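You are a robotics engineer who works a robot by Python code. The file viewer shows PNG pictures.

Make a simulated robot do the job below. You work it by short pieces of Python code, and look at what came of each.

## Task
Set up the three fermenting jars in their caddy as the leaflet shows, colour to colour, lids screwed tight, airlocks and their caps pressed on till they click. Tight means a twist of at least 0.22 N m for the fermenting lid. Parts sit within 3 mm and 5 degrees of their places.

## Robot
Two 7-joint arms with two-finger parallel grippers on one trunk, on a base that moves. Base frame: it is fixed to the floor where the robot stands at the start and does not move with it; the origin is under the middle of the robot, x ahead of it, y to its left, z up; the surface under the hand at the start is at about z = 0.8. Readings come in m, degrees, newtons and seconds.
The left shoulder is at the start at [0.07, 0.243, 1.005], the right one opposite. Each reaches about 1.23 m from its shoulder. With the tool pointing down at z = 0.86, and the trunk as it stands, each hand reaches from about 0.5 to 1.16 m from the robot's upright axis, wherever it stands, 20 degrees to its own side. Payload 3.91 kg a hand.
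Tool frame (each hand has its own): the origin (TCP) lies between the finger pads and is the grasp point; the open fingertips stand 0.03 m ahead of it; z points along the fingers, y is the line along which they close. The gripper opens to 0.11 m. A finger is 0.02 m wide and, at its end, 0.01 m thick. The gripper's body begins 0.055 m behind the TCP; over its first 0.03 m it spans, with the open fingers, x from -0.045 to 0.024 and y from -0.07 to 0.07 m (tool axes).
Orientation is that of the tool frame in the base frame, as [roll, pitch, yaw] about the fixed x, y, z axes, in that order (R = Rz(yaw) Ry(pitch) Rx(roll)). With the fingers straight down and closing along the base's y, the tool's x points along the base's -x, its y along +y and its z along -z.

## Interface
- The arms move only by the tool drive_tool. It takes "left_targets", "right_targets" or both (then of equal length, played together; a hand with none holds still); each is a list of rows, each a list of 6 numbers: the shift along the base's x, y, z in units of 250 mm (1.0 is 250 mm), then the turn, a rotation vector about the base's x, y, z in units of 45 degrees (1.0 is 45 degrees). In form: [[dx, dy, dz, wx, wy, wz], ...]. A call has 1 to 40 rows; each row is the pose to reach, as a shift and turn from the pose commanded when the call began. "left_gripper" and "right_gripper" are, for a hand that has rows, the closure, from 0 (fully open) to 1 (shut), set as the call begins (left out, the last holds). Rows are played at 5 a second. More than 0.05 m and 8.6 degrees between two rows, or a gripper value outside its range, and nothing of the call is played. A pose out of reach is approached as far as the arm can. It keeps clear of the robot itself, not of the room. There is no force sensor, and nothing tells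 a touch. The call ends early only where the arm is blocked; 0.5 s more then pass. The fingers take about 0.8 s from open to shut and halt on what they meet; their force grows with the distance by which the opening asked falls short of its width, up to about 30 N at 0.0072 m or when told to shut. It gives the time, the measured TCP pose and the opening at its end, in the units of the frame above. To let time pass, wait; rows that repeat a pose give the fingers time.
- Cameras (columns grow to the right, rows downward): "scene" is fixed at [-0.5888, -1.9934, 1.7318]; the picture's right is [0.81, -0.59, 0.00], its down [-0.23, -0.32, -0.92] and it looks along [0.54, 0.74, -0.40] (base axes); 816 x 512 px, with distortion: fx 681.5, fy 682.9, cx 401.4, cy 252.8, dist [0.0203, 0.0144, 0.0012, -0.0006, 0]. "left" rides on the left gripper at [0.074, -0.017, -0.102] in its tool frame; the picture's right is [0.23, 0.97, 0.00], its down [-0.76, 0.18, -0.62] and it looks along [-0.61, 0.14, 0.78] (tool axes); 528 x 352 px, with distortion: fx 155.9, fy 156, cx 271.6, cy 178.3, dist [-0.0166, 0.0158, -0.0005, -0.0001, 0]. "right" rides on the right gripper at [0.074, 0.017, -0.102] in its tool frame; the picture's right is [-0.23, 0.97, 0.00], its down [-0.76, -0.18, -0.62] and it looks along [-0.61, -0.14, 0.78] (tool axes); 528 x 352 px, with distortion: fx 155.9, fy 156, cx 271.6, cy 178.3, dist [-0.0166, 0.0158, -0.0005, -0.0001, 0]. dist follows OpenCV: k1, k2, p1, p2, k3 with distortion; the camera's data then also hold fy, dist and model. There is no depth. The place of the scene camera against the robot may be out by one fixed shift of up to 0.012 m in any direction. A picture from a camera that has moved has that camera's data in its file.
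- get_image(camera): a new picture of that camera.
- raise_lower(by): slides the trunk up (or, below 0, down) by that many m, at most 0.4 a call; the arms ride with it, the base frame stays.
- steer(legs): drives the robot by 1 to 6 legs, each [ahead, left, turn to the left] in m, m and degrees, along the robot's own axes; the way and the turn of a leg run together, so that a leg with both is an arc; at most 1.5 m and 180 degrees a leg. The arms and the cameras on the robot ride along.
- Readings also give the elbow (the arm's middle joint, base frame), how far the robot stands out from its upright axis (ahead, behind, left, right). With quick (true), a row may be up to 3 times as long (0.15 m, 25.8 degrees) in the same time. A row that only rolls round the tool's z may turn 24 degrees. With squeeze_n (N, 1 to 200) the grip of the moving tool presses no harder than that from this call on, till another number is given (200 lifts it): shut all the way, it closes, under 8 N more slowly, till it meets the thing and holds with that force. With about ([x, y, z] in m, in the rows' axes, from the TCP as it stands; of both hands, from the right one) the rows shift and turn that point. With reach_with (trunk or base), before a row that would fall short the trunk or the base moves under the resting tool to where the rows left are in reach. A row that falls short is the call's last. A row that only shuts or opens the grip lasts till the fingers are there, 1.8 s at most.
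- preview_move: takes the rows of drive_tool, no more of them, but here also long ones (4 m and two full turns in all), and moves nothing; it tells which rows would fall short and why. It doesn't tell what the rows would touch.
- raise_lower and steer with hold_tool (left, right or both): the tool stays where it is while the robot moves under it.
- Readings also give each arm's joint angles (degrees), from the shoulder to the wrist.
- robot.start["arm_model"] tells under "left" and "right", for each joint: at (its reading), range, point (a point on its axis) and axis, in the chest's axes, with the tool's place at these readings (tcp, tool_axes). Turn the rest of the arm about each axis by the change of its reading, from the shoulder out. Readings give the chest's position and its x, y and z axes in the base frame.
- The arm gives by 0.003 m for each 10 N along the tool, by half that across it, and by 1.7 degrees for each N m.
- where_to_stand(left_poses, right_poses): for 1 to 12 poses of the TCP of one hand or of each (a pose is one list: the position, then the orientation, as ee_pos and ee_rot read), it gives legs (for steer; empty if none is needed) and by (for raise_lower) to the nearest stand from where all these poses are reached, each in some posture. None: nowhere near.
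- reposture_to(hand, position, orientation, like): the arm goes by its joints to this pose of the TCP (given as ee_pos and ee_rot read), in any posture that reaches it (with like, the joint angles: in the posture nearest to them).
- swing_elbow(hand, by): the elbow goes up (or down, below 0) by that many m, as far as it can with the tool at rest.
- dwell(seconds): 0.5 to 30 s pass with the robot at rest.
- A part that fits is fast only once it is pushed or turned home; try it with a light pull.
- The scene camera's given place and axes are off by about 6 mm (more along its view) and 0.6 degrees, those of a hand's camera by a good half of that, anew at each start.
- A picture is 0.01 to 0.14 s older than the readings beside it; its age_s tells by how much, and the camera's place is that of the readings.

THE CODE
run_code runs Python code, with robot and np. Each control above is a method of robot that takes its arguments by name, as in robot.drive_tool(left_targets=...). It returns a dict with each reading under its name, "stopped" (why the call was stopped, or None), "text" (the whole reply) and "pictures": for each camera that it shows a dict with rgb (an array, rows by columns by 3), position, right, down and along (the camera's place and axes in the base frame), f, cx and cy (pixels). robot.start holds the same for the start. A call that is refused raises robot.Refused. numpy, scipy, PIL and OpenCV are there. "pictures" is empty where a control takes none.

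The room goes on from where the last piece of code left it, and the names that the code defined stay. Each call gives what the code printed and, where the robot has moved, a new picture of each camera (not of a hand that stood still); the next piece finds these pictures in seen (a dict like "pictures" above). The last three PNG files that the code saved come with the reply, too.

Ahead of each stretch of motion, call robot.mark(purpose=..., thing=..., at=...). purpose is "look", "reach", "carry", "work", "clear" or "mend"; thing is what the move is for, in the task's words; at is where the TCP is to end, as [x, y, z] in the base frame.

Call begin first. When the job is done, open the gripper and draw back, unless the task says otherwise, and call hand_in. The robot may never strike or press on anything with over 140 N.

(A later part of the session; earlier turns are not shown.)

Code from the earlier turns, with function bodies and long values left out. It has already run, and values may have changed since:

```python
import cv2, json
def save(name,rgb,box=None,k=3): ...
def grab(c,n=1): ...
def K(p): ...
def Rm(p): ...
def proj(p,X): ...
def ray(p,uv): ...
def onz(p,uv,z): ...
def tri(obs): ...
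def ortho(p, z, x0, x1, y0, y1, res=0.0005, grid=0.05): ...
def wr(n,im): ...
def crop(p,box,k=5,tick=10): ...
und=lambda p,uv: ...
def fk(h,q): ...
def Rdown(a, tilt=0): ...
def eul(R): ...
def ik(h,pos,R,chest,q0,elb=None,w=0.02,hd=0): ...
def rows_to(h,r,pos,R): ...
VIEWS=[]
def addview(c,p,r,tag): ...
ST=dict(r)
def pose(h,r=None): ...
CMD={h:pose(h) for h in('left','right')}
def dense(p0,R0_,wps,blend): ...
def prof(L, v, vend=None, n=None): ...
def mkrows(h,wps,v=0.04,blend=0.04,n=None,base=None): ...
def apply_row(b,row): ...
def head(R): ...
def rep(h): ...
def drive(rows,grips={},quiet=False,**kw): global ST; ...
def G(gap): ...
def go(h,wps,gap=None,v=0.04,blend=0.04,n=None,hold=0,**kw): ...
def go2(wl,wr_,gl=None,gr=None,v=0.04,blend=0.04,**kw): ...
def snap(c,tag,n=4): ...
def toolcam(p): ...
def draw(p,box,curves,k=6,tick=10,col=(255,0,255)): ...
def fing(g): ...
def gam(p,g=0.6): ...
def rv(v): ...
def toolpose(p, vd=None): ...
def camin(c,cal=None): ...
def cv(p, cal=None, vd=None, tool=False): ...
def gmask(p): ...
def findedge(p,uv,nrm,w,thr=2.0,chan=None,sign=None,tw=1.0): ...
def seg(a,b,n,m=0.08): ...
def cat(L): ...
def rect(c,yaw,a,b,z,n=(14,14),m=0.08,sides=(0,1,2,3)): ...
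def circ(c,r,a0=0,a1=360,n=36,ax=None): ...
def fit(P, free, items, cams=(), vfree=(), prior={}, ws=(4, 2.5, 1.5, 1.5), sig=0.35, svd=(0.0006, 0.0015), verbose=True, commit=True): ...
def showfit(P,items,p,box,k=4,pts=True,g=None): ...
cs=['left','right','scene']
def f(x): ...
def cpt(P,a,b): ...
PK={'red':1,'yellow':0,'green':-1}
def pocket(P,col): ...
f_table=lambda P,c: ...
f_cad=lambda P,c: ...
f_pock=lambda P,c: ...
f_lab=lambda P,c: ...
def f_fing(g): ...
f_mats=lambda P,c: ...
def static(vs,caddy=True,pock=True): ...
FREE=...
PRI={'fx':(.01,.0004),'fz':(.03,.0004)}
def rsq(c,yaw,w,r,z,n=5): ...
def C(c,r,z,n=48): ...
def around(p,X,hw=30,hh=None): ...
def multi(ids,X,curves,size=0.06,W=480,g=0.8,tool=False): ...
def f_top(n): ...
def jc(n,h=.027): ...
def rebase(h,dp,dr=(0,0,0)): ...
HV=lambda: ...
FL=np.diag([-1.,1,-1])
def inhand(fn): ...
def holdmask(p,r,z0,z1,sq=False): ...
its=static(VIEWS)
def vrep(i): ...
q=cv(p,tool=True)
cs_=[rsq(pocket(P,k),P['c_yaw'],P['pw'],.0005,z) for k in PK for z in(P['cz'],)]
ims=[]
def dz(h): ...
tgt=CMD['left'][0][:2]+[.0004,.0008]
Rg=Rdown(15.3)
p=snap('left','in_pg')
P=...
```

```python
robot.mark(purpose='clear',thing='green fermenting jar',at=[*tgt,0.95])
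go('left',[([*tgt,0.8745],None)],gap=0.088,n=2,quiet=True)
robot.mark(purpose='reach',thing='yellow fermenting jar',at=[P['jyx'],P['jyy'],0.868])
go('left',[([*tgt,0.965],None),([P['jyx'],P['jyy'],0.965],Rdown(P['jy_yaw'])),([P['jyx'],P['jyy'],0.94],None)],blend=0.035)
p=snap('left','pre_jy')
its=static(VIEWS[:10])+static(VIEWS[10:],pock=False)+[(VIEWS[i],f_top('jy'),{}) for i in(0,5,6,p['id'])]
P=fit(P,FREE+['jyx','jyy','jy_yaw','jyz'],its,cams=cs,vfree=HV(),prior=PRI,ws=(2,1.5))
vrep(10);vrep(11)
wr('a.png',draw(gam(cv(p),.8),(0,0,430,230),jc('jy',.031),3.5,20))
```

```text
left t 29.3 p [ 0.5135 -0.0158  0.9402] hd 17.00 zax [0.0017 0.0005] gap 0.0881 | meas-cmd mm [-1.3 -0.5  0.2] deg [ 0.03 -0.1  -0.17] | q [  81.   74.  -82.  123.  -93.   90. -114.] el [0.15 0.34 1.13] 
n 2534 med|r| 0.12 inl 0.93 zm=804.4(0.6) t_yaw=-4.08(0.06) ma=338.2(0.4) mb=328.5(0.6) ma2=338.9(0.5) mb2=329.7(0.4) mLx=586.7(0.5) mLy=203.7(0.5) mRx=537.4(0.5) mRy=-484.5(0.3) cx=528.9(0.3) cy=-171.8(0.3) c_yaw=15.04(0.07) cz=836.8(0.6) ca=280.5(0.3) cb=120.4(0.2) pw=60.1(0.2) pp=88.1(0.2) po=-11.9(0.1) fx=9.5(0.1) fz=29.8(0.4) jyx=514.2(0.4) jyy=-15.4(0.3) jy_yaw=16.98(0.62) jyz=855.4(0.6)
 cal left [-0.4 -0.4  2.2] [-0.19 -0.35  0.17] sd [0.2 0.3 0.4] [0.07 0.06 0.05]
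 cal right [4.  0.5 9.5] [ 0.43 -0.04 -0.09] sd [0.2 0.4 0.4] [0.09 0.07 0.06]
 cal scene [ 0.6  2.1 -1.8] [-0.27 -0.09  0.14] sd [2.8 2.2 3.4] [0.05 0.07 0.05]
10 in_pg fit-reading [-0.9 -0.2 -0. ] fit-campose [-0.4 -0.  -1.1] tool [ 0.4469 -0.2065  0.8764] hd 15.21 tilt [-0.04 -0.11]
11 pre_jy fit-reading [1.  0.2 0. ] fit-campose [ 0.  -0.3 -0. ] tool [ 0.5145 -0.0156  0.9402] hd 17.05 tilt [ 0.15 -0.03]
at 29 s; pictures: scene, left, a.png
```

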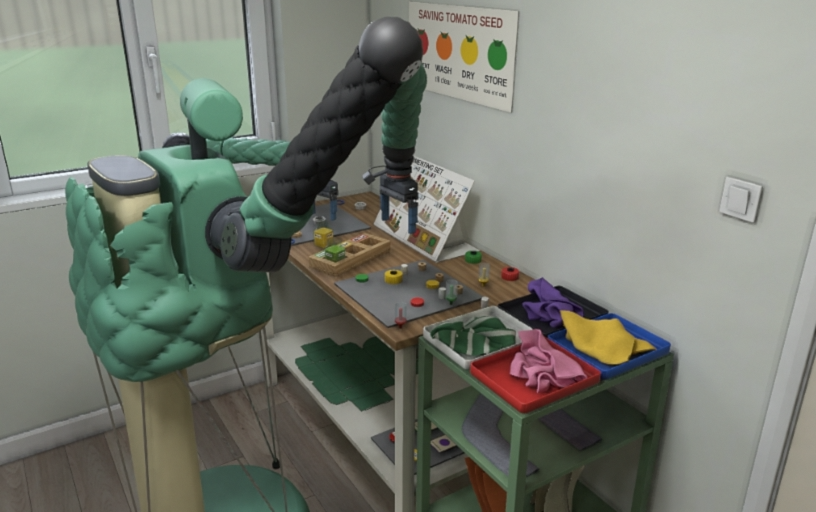

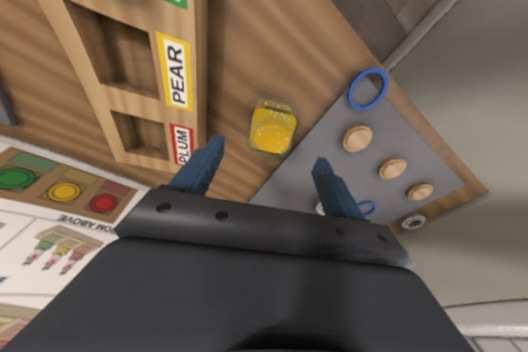

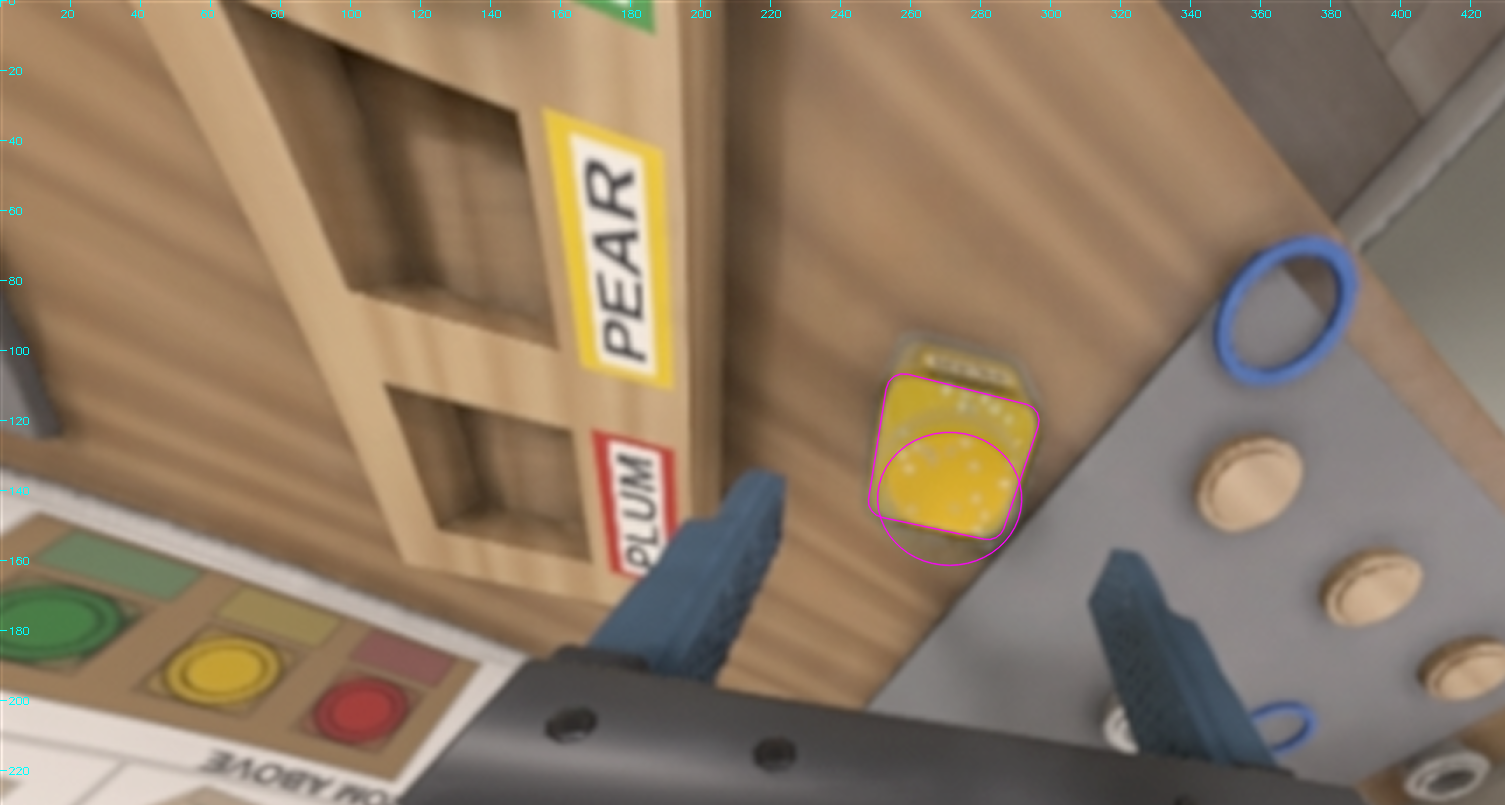

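```python
def jarfit(p,hz):
    global P
    P.update(hx=0.,hy=0.,h_yaw=0.,hz=hz)
    P=fit(P,['hx','hy','h_yaw','hz'],[(p,inhand(f_top('h')),{'tool':True,'nomask':True})],ws=(2,1.5),prior={'hz':(hz,.0007)})
def locfit(p,pock=True,extra=[]):
    fit(P,[],static([p],pock=pock)+extra,vfree=[p['id']],ws=(2.5,1.5),svd=(.001,.002));vrep(p['id']);return toolpose(p)
J=np.array([P['jyx'],P['jyy']])
go('left',[([*J,0.867],Rdown(P['jy_yaw']))],v=0.03)
go('left',[(CMD['left'][0],None)],gap=0.0,n=1,squeeze_n=25)
zg=pose('left')[0][2]
pk=pocket(P,'yellow');print(pk)
robot.mark(purpose='carry',thing='yellow fermenting jar',at=[*pk,0.876])
go('left',[([*J,0.935],None),([*pk,0.935],Rdown(P['c_yaw']+.2)),([*pk,0.918],None)],v=0.035,blend=0.03)
p=snap('left','pre_py');holdmask(p,.029,-.069,.02,True)
jarfit(p,P['jyz']-0.8672);locfit(p,False)
wr('a.png',showfit(P,static([p]),p,(100,0,440,230),4.5,False))
```

```text
left t 30.7 p [ 0.514  -0.0153  0.867 ] hd 17.00 zax [0.0017 0.0005] gap 0.0881 | meas-cmd mm [-0.2  0.1  0. ] deg [ 0.03 -0.1   0.02] | q [  77.   74.  -87.  122.  -98.   84. -114.] el [0.15 0.33 1.12] 
left t 32.1 p [ 0.5138 -0.0145  0.8685] hd 17.10 zax [-0.0028 -0.0027] gap 0.0578 | meas-cmd mm [-0.4  0.9  1.5] deg [-0.15  0.16  0.12] | q [  77.   74.  -87.  122.  -98.   84. -114.] el [0.15 0.33 1.12] 
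[ 0.532  -0.1833]
left t 34.5 p [ 0.5316 -0.1826  0.9195] hd 15.20 zax [ 0.0026 -0.0029] gap 0.0578 | meas-cmd mm [-0.4  0.7  1.5] deg [-0.17 -0.15 -0.05] | q [ 82.  57. -86. 124. -95.  90. -98.] el [0.29 0.26 1.11] 
n 31 med|r| 0.17 inl 0.94 hx=-0.2(0.3) hy=0.4(0.2) h_yaw=-0.36(0.73) hz=-12.0(0.4)
n 114 med|r| 0.16 inl 0.89 
12 pre_py fit-reading [-0.3 -0.9 -0.1] fit-campose [-0.5  0.1 -0.1] tool [ 0.5313 -0.1835  0.9194] hd 15.19 tilt [ 0.14 -0.13]
at 35 s; pictures: scene, left, a.png
```

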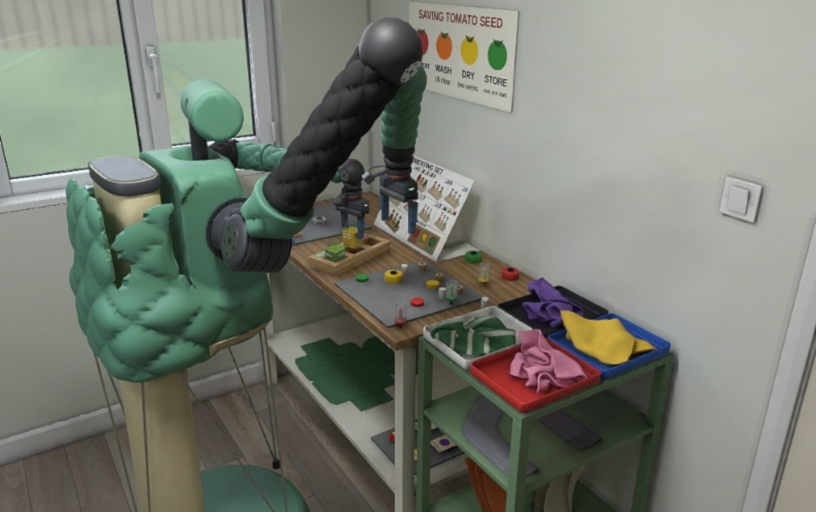

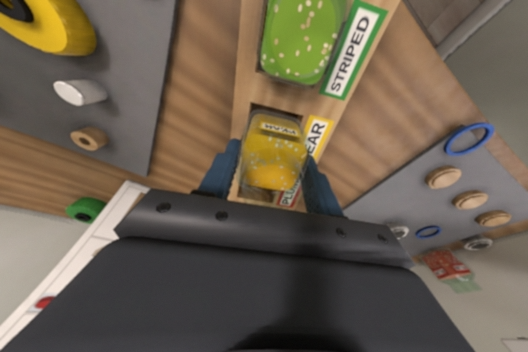

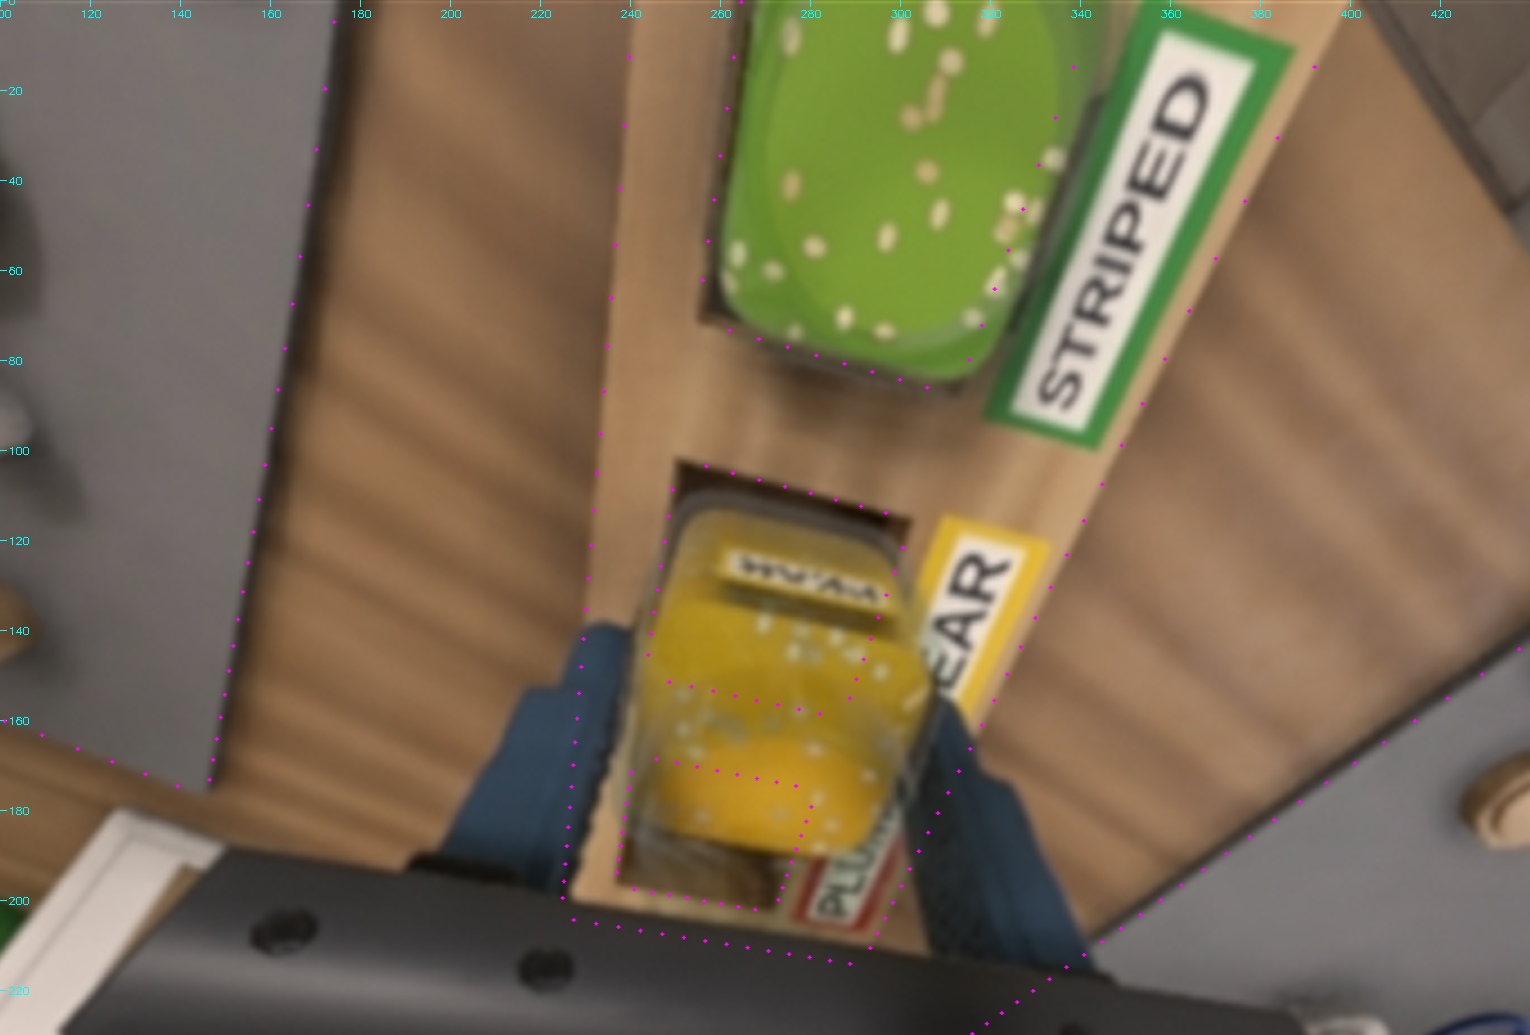

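```python
tgt=CMD['left'][0][:2]+[.0008,.0003]
go('left',[([*tgt,0.908],None),([*tgt,0.894],None)],v=0.010)
if dz('left')<4:
    go('left',[([*tgt,0.8725],None)],v=0.010)
p=snap('left','in_py');holdmask(p,.029,-.069,.02,True);locfit(p,False)
P.update(jrx=.633,jry=.395,jr_yaw=25,jrz=.857)
wr('a.png',np.vstack([multi([3,7,8],[.63,.39,.85],jc('jr')),multi([6,12,13],[.63,.39,.85],jc('jr'))]))
```

```text
left t 35.8 p [ 0.5331 -0.1838  0.8947] hd 15.20 zax [ 0.0026 -0.0029] gap 0.0578 | meas-cmd mm [ 0.3 -0.8  0.7] deg [-0.17 -0.15 -0.05] | q [ 80.  57. -87. 124. -97.  89. -99.] el [0.29 0.26 1.11] 
left t 37.0 p [ 0.5332 -0.1831  0.8796] hd 15.20 zax [ 0.0021 -0.0012] gap 0.0578 | meas-cmd mm [ 0.4 -0.1  7.1] deg [-0.07 -0.12 -0.05] | q [ 79.  57. -87. 123. -99.  88. -99.] el [0.29 0.26 1.1 ] 
n 86 med|r| 0.13 inl 0.90 
13 in_py fit-reading [ 0.  -0.8  0.1] fit-campose [0.3 0.  0.6] tool [ 0.5332 -0.1839  0.8797] hd 15.14 tilt [0.14 0.  ]
at 37 s; pictures: scene, left, a.png
```

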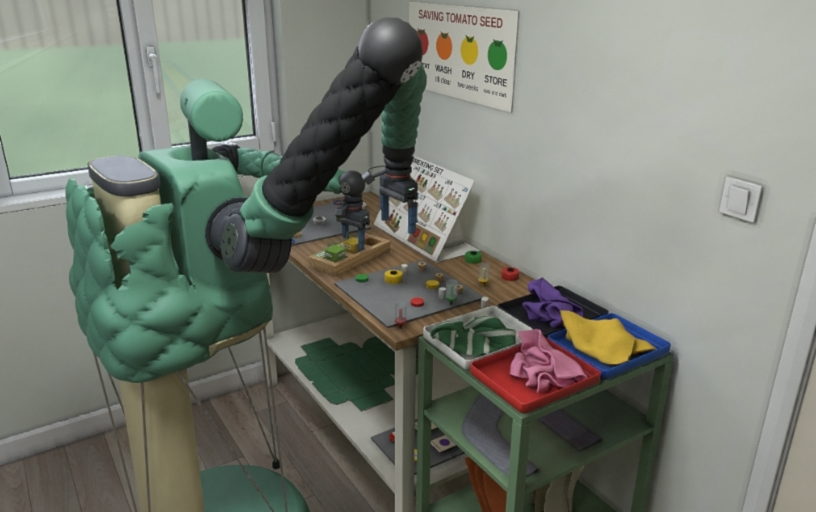

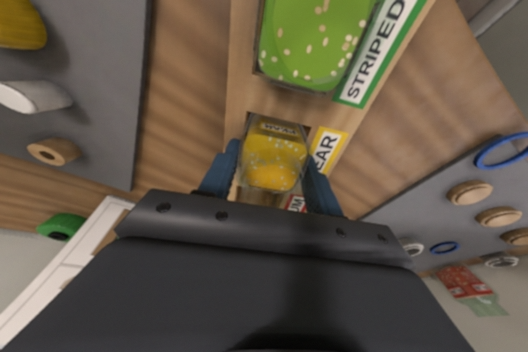

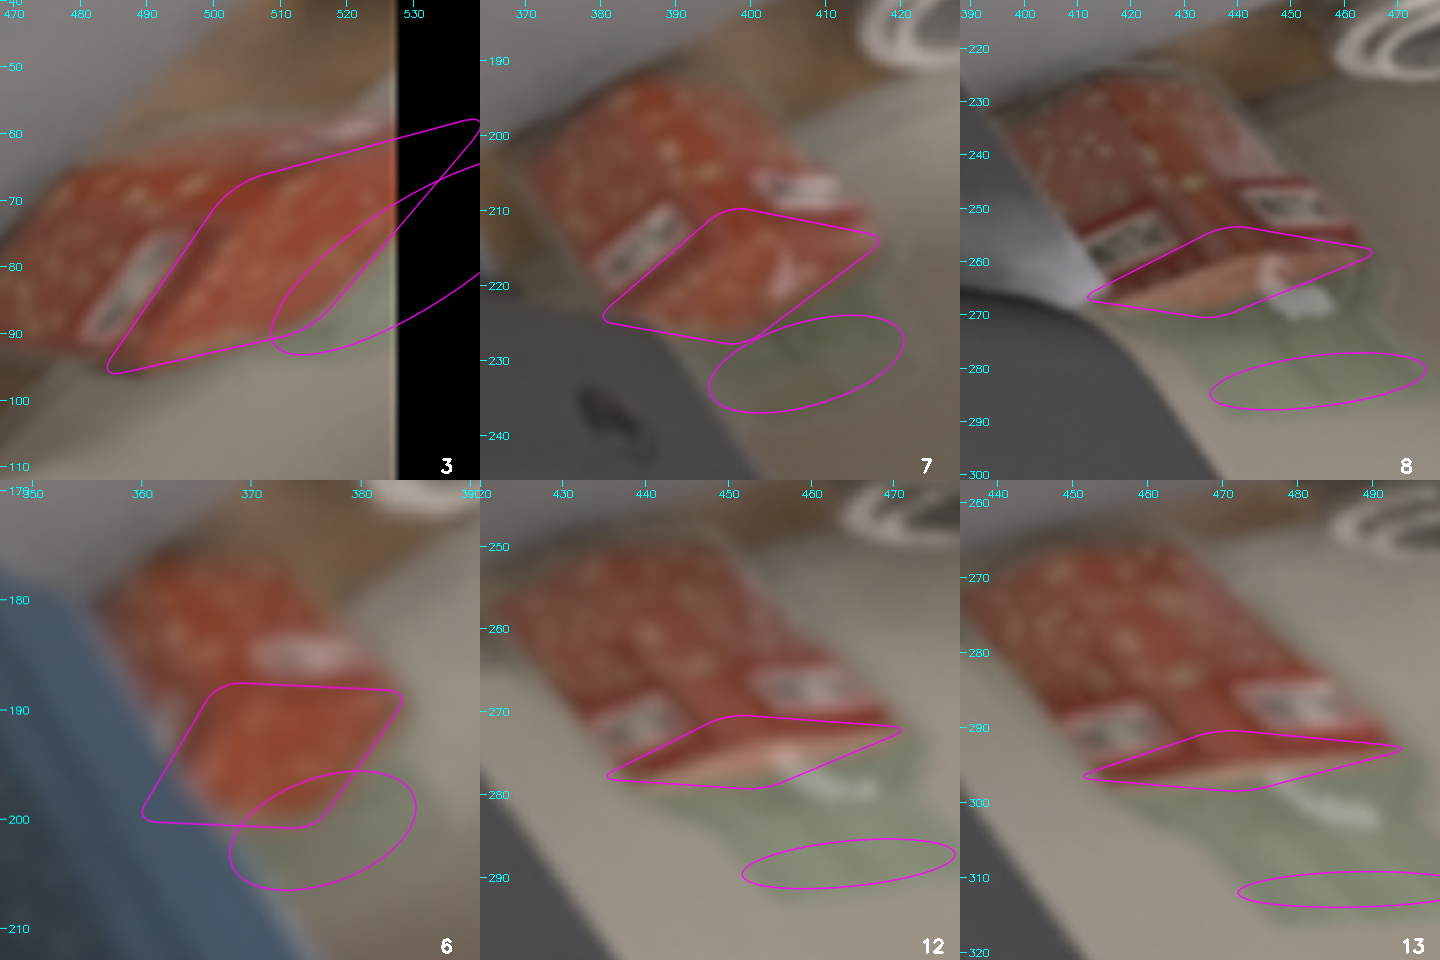

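```python
s0=cv(VIEWS[0])
print('skirting',onz(s0,[[0,463],[130,422],[263,380]],0.0))
wr('a.png',crop(gam(VIEWS[5],.8),(200,60,400,260),6,10))
wr('b.png',np.hstack([crop(gam(VIEWS[6],.7),(380,120,528,352),5,20),crop(gam(VIEWS[7],.7),(380,120,528,352),5,20)]))
# room corner: intersect the vertical planes of the corner line
def vplane(q,uvs):
    d=ray(q,uvs);a=np.degrees(np.arctan2(d[:,1],d[:,0]));return q['position'][:2],a
print(vplane(s0,[(369,20),(370,100),(371,185)]));print(vplane(cv(VIEWS[1]),[(382,190),(400,212),(423,239)]))
```

```text
skirting [[-0.5808  0.5439  0.    ]
 [-0.1247  0.5081  0.    ]
 [ 0.4425  0.4664  0.    ]]
(array([-0.5897, -1.9957]), array([56.4673, 56.4888, 56.5164]))
(array([ 0.7023, -0.1084]), array([59.9196, 59.8667, 59.9206]))
at 37 s; pictures: a.png, b.png
```

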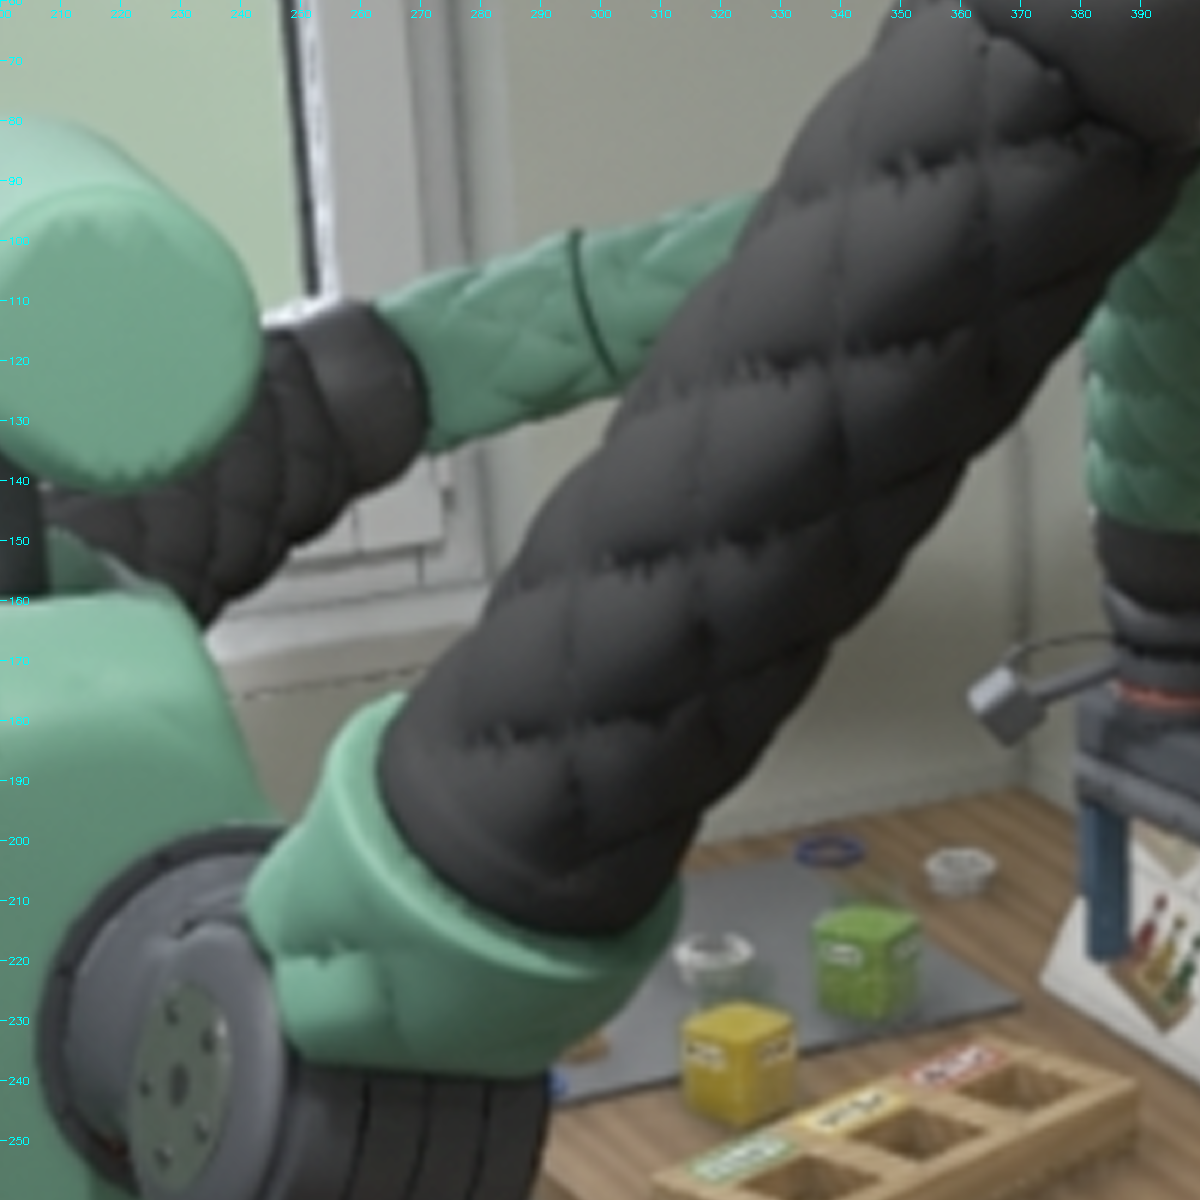

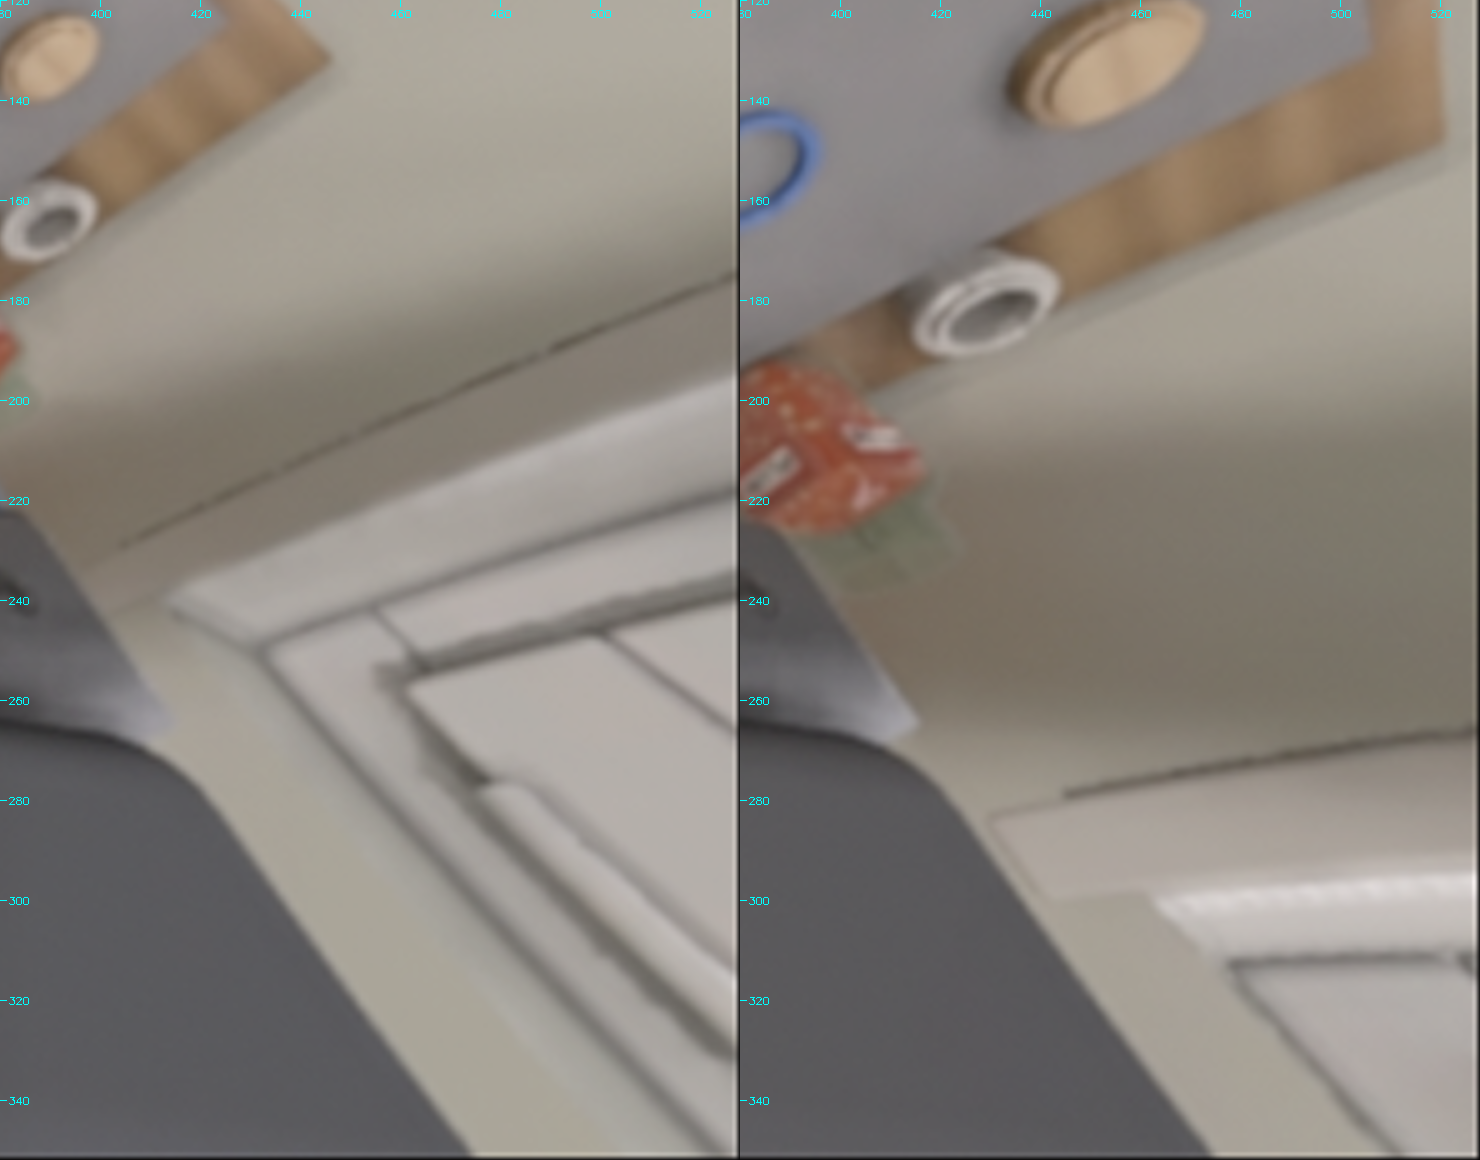

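```python
v6,v7=cv(VIEWS[6]),cv(VIEWS[7])
print('crack end',tri([(v6,(403,230)),(v7,(444.5,279))]))
print('sill corner',tri([(v6,(412.5,240.5)),(v7,(462.5,300.5))]))
print('frame corner',tri([(v6,(432.5,250.5)),(v7,(478,313))]))
print('table corner',tri([(v6,(446.3,132)),(v7,(521,148.3))]))
for uv in[(380,153),(446,132)]: pass
P.update(jrx=.633,jry=.395,jr_yaw=25,jrz=.860)
its=[(VIEWS[i],f_top('jr'),{}) for i in(1,3,6,7,8)]
P=fit(P,['jrx','jry','jr_yaw','jrz'],its,ws=(2,1.5,1.2))
def jc(n,h=.027): 
    c=(P[n+'x'],P[n+'y']);return [rsq(c,P[n+'_yaw'],P['jw'],.009,P[n+'z']),C(c,.023,P[n+'z']+h),rsq(c,P[n+'_yaw'],P['jw'],.009,P[n+'z']-.055)]
wr('a.png',np.vstack([multi([3,7,8],[.63,.39,.85],jc('jr',.03)),multi([6,12,0],[.63,.39,.85],jc('jr',.03))]))
```

```text
crack end (array([0.6418, 0.4567, 0.9499]), [array([ 0.1, -0.3]), array([-0.1,  0.4])])
sill corner (array([0.6425, 0.4665, 0.9764]), [array([ 0. , -0.1]), array([-0. ,  0.2])])
frame corner (array([0.6456, 0.5536, 0.9782]), [array([ 0.1, -0.2]), array([-0.1,  0.4])])
table corner (array([0.4162, 0.4531, 0.7964]), [array([0. , 0.2]), array([-0. , -0.2])])
n 74 med|r| 0.35 inl 0.72 jrx=634.2(0.4) jry=391.3(1.1) jr_yaw=21.60(1.49) jrz=860.1(0.7)
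at 37 s; pictures: a.png
```

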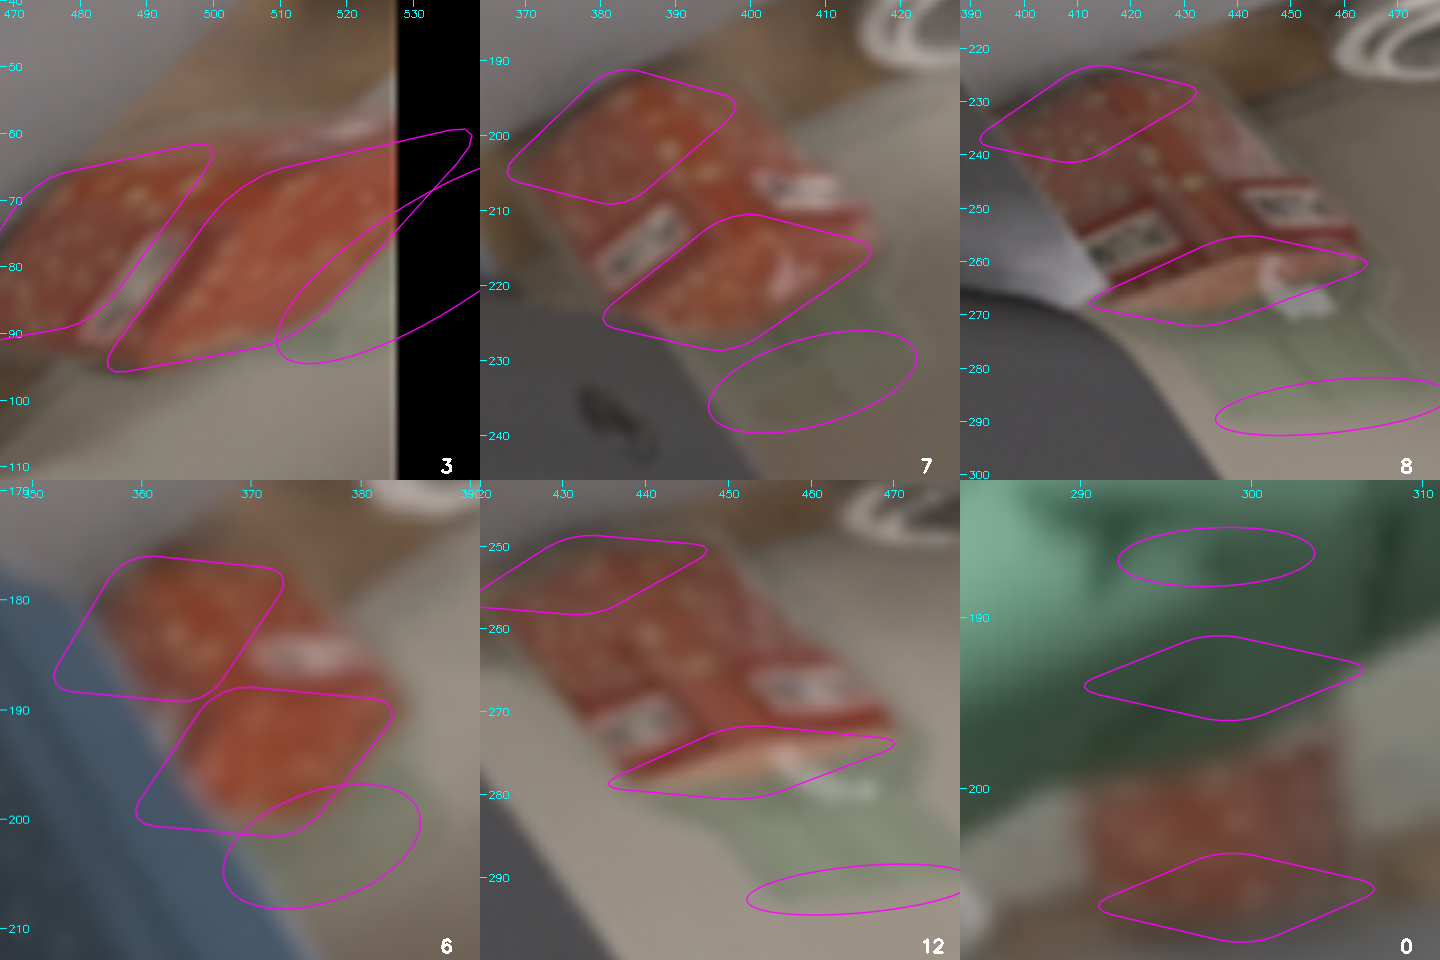

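```python
P['zt']=.797
robot.mark(purpose='clear',thing='yellow fermenting jar',at=[*tgt,0.96])
go('left',[([*tgt,0.878],None)],gap=0.084,n=2,quiet=True)
robot.mark(purpose='reach',thing='red fermenting jar',at=[0.637,0.385,0.865])
wps=[([*tgt,0.97],None),([0.62,0.22,0.98],Rdown(85,10)),([0.647,0.358,0.95],Rdown(112,17))]
print(robot.preview_move(left_targets=mkrows('left',wps,blend=.035))['text'])
go('left',wps,blend=0.035)
print(ST['stands out'])
p=snap('left','pre_jr');locfit(p)
wr('a.png',draw(gam(cv(p),.7),(190,70,370,220),jc('jr',.03),7,20))
```

```text
every row is in reach
left t 42.2 p [0.6471 0.3574 0.9513] hd 111.80 zax [-0.108   0.2699] gap 0.084 | meas-cmd mm [ 0.1 -0.6  1.3] deg [-0.09 -0.04 -0.2 ] | q [  85.   73.  -85.   81. -106.   98.  -62.] el [0.16 0.33 1.14] 
[0.827, 0.27, 0.829, 0.619]
n 48 med|r| 0.13 inl 0.96 
14 pre_jr fit-reading [ 0.7 -1.6 -1.6] fit-campose [ 0.5 -0.8 -1.1] tool [0.6478 0.3558 0.9497] hd 111.87 tilt [-6.19 15.48]
at 42 s; pictures: scene, left, a.png
```

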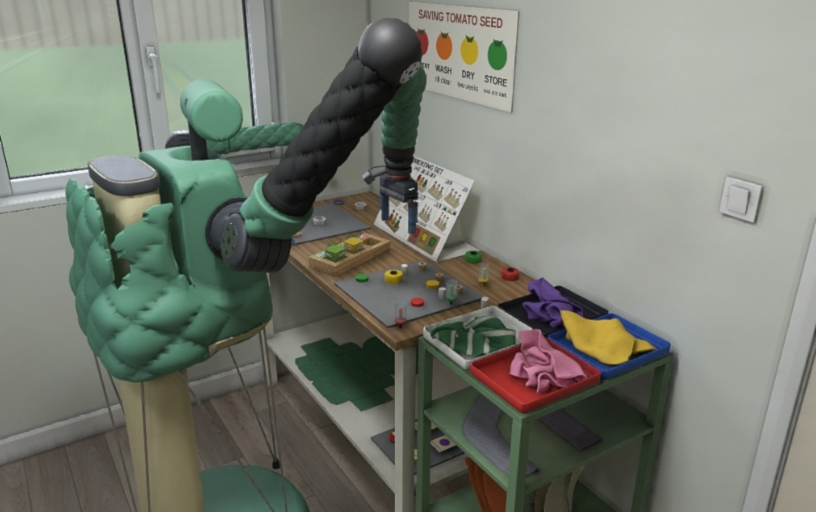

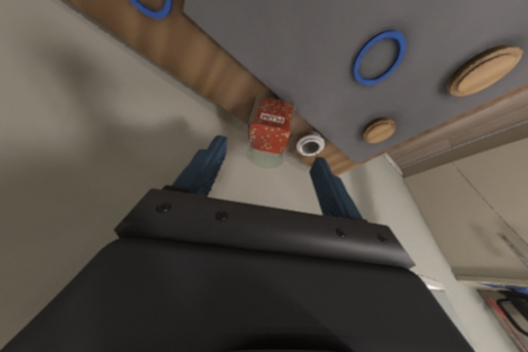

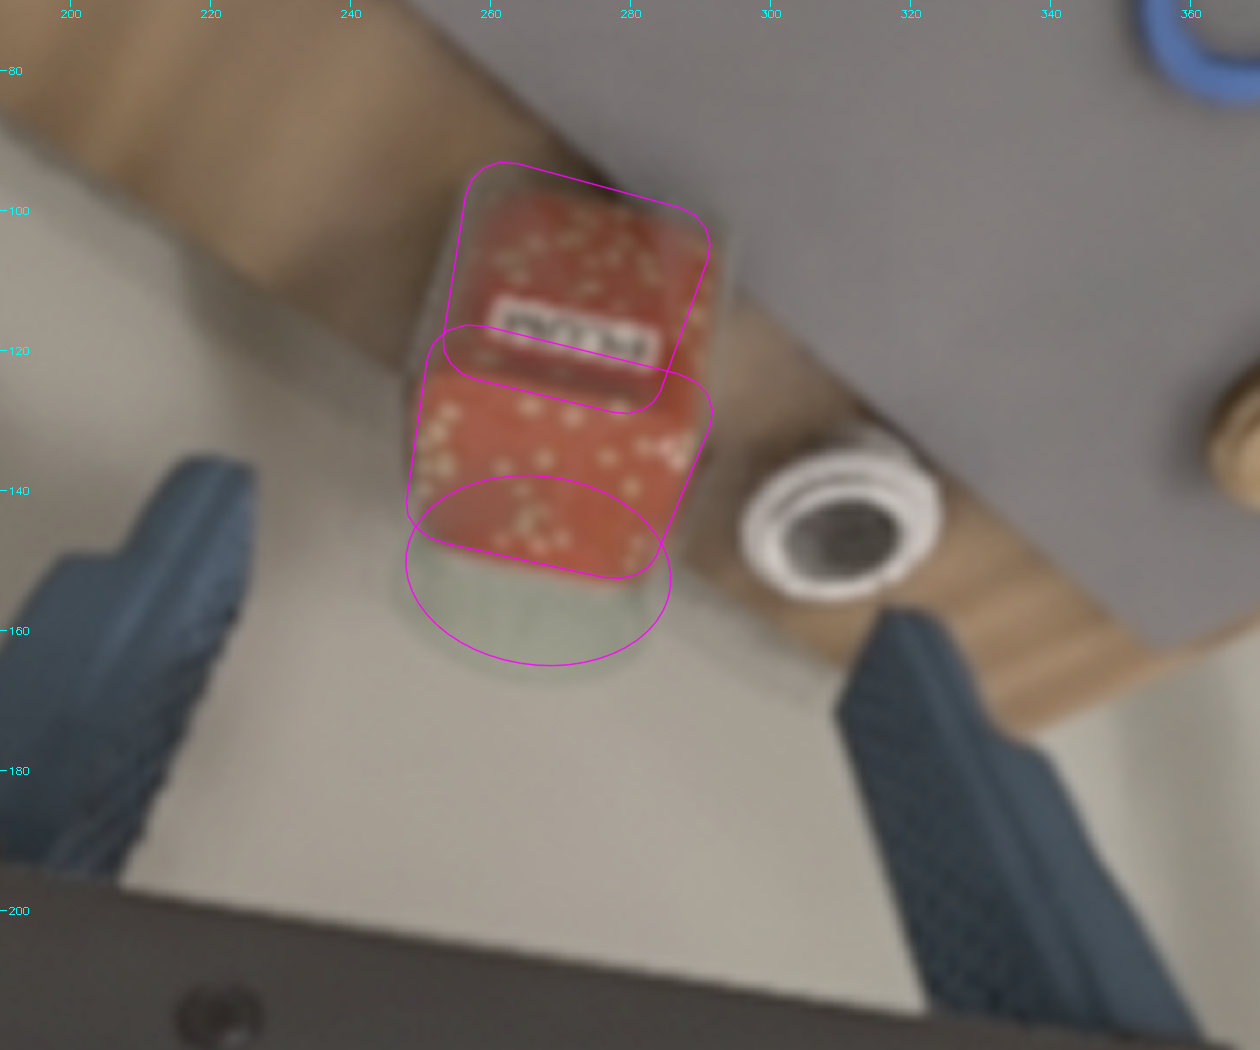

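```python
def frame(P,n):
    yaw=P.get(n+'_yaw',0.) if n+'_yaw' not in P else P[n+'_yaw']
    return np.array([P[n+'x'],P[n+'y'],P[n+'z']]),rv([-P[n+'v']*10,P[n+'u']*10,0])@rv([0,0,np.radians(yaw)])   # u,v: lean of the axis toward +x,+y (in 10 rad)
def vis(X,T,ok,c):
    # hidden samples are sent behind the camera
    X=X.copy();X[~ok]=np.nan;return X,T
_proj=proj
def outline(w,r,ns=5,nc=3):
    X=[];N=[]
    for k in range(4):
        R2=rv([0,0,np.pi/2*k])
        for t in np.linspace(-1,1,ns+2)[1:-1]: X.append(R2@[w/2,t*(w/2-r),0]);N.append(R2@[1.,0,0])
        for a in np.radians(np.linspace(0,90,nc+2)[1:-1]): n_=np.array([np.cos(a),np.sin(a),0]);X.append(R2@(np.array([w/2-r,w/2-r,0])+r*n_));N.append(R2@n_)
    return np.array(X),np.array(N)
def f_jar(n,parts='tbvl'):
    def f(P,c):
        o,R=frame(P,n);cl=R.T@(c-o);w=P['jw'];r=P['jrr'];X,N=outline(w,r);T=np.c_[-N[:,1],N[:,0],0*N[:,0]];L=[]
        if 't' in parts: L.append((X+[0,0,P['jh']],T))
        if 'b' in parts:
            Xb=X+[0,0,P['jb']];Xb[((cl-X)*N).sum(1)<0.02]=np.nan;L.append((Xb,T))
        if 'v' in parts:
            cs_=np.array([[sx*(w/2-r),sy*(w/2-r)] for sx in(-1,1) for sy in(-1,1)]);d=cs_-cl[:2];a0=np.arctan2(-cl[1],-cl[0]);D=np.linalg.norm(d,axis=1)
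            an=(np.arctan2(d[:,1],d[:,0])-a0+np.pi)%(2*np.pi)-np.pi
            for s in(-1,1):
                aa=an+s*np.arcsin(np.minimum(r/D,1));k=np.argmax(s*aa);b=a0+aa[k]+s*np.pi/2;q=cs_[k]+r*np.array([np.cos(b),np.sin(b)])
                L.append(seg([*q,P['jb']+.006],[*q,P['jh']],8))
        if 'l' in parts:
            for k in range(4):
                R2=rv([0,0,np.pi/2*k]);y=P['jlw']/2;z0=P['jl0'];z1=P['jl1'];x=P['jlx']
                Xl,Tl=cat([seg([x,-y,z0],[x,y,z0],6),seg([x,-y,z1],[x,y,z1],6),seg([x,-y,z0],[x,-y,z1],2,.35),seg([x,y,z0],[x,y,z1],2,.35)])
                Xl=Xl@R2.T;d=cl-Xl.mean(0)
                if d@R2[:,0]/np.linalg.norm(d)<.3: Xl=Xl*np.nan
                L.append((Xl,Tl@R2.T))
        X,T=cat(L);return X@R.T+o,T@R.T
    return f
import warnings;warnings.filterwarnings('ignore')
_fit=fit
def sticky(fn):
    # keeps the last finite value of a sample that turns hidden during the numeric steps
    return fn
P.update(jrr=.008,jh=.0582,jb=.005,jlw=.032,jl0=.040,jl1=.050,jlx=.029)
P.update(Gx=P['jgx'],Gy=P['jgy'],Gz=P['zm'],Gu=0.,Gv=0.,G_yaw=P['jg_yaw'],Yx=P['jyx'],Yy=P['jyy'],Yz=.797,Yu=0.,Yv=0.,Y_yaw=P['jy_yaw'])
P.update(Rx=.634,Ry=.388,Rz=.801,Ru=0.,Rv=.012,R_yaw=22.)
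its=[(VIEWS[i],f_jar('G'),{}) for i in(3,6,7,8)]+[(VIEWS[i],f_jar('Y'),{}) for i in(6,9,11,0)]+[(VIEWS[i],f_jar('R'),{}) for i in(3,6,7,8,12,13,14)]
def multifit(P,its,ids,X,size=.06,W=480,pts=False,g=.8,tool=False):
    ims=[]
    for i in ids:
        q=cv(VIEWS[i],tool=tool);X=np.array(X);d=(X-q['position'])@q['along'];hw=int(max(10,size*q['f']/d*(np.linalg.norm(X-q['position'])/d)**.5));b=around(q,X,hw);k=W/(2*hw)
        im=crop(gam(q,g),b,k,0)
        for it in its:
            if it[0]['id']!=i: continue
            q2=cv(VIEWS[i],tool=it[2].get('tool',False));Xs,_=it[1](P,q2['position'])
            for u in (proj(q2,Xs)-b[:2])*k:
                if np.isfinite(u).all() and abs(u).max()<5000: cv2.circle(im,(int(u[0]*16),int(u[1]*16)),24,(255,0,255),-1,cv2.LINE_AA,4)
        if pts:
            for ob in fit.obs:
                if ob[0][0]['id']==i:
                    for u in (ob[2]-b[:2])*k: cv2.circle(im,(int(u[0]*16),int(u[1]*16)),16,(0,255,255),-1,cv2.LINE_AA,4)
        im=cv2.resize(im,(W,W));cv2.putText(im,str(i),(W-50,W-8),0,.6,(255,255,255),2);ims.append(im)
    return np.hstack(ims)
wr('a.png',np.vstack([np.hstack([multifit(P,its,[7,8],[P['Gx'],P['Gy'],.85]),multifit(P,its,[9],[P['Yx'],P['Yy'],.83])]),multifit(P,its,[8,13,14],[.634,.39,.84])]))
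```

```text
at 42 s; pictures: a.png
```

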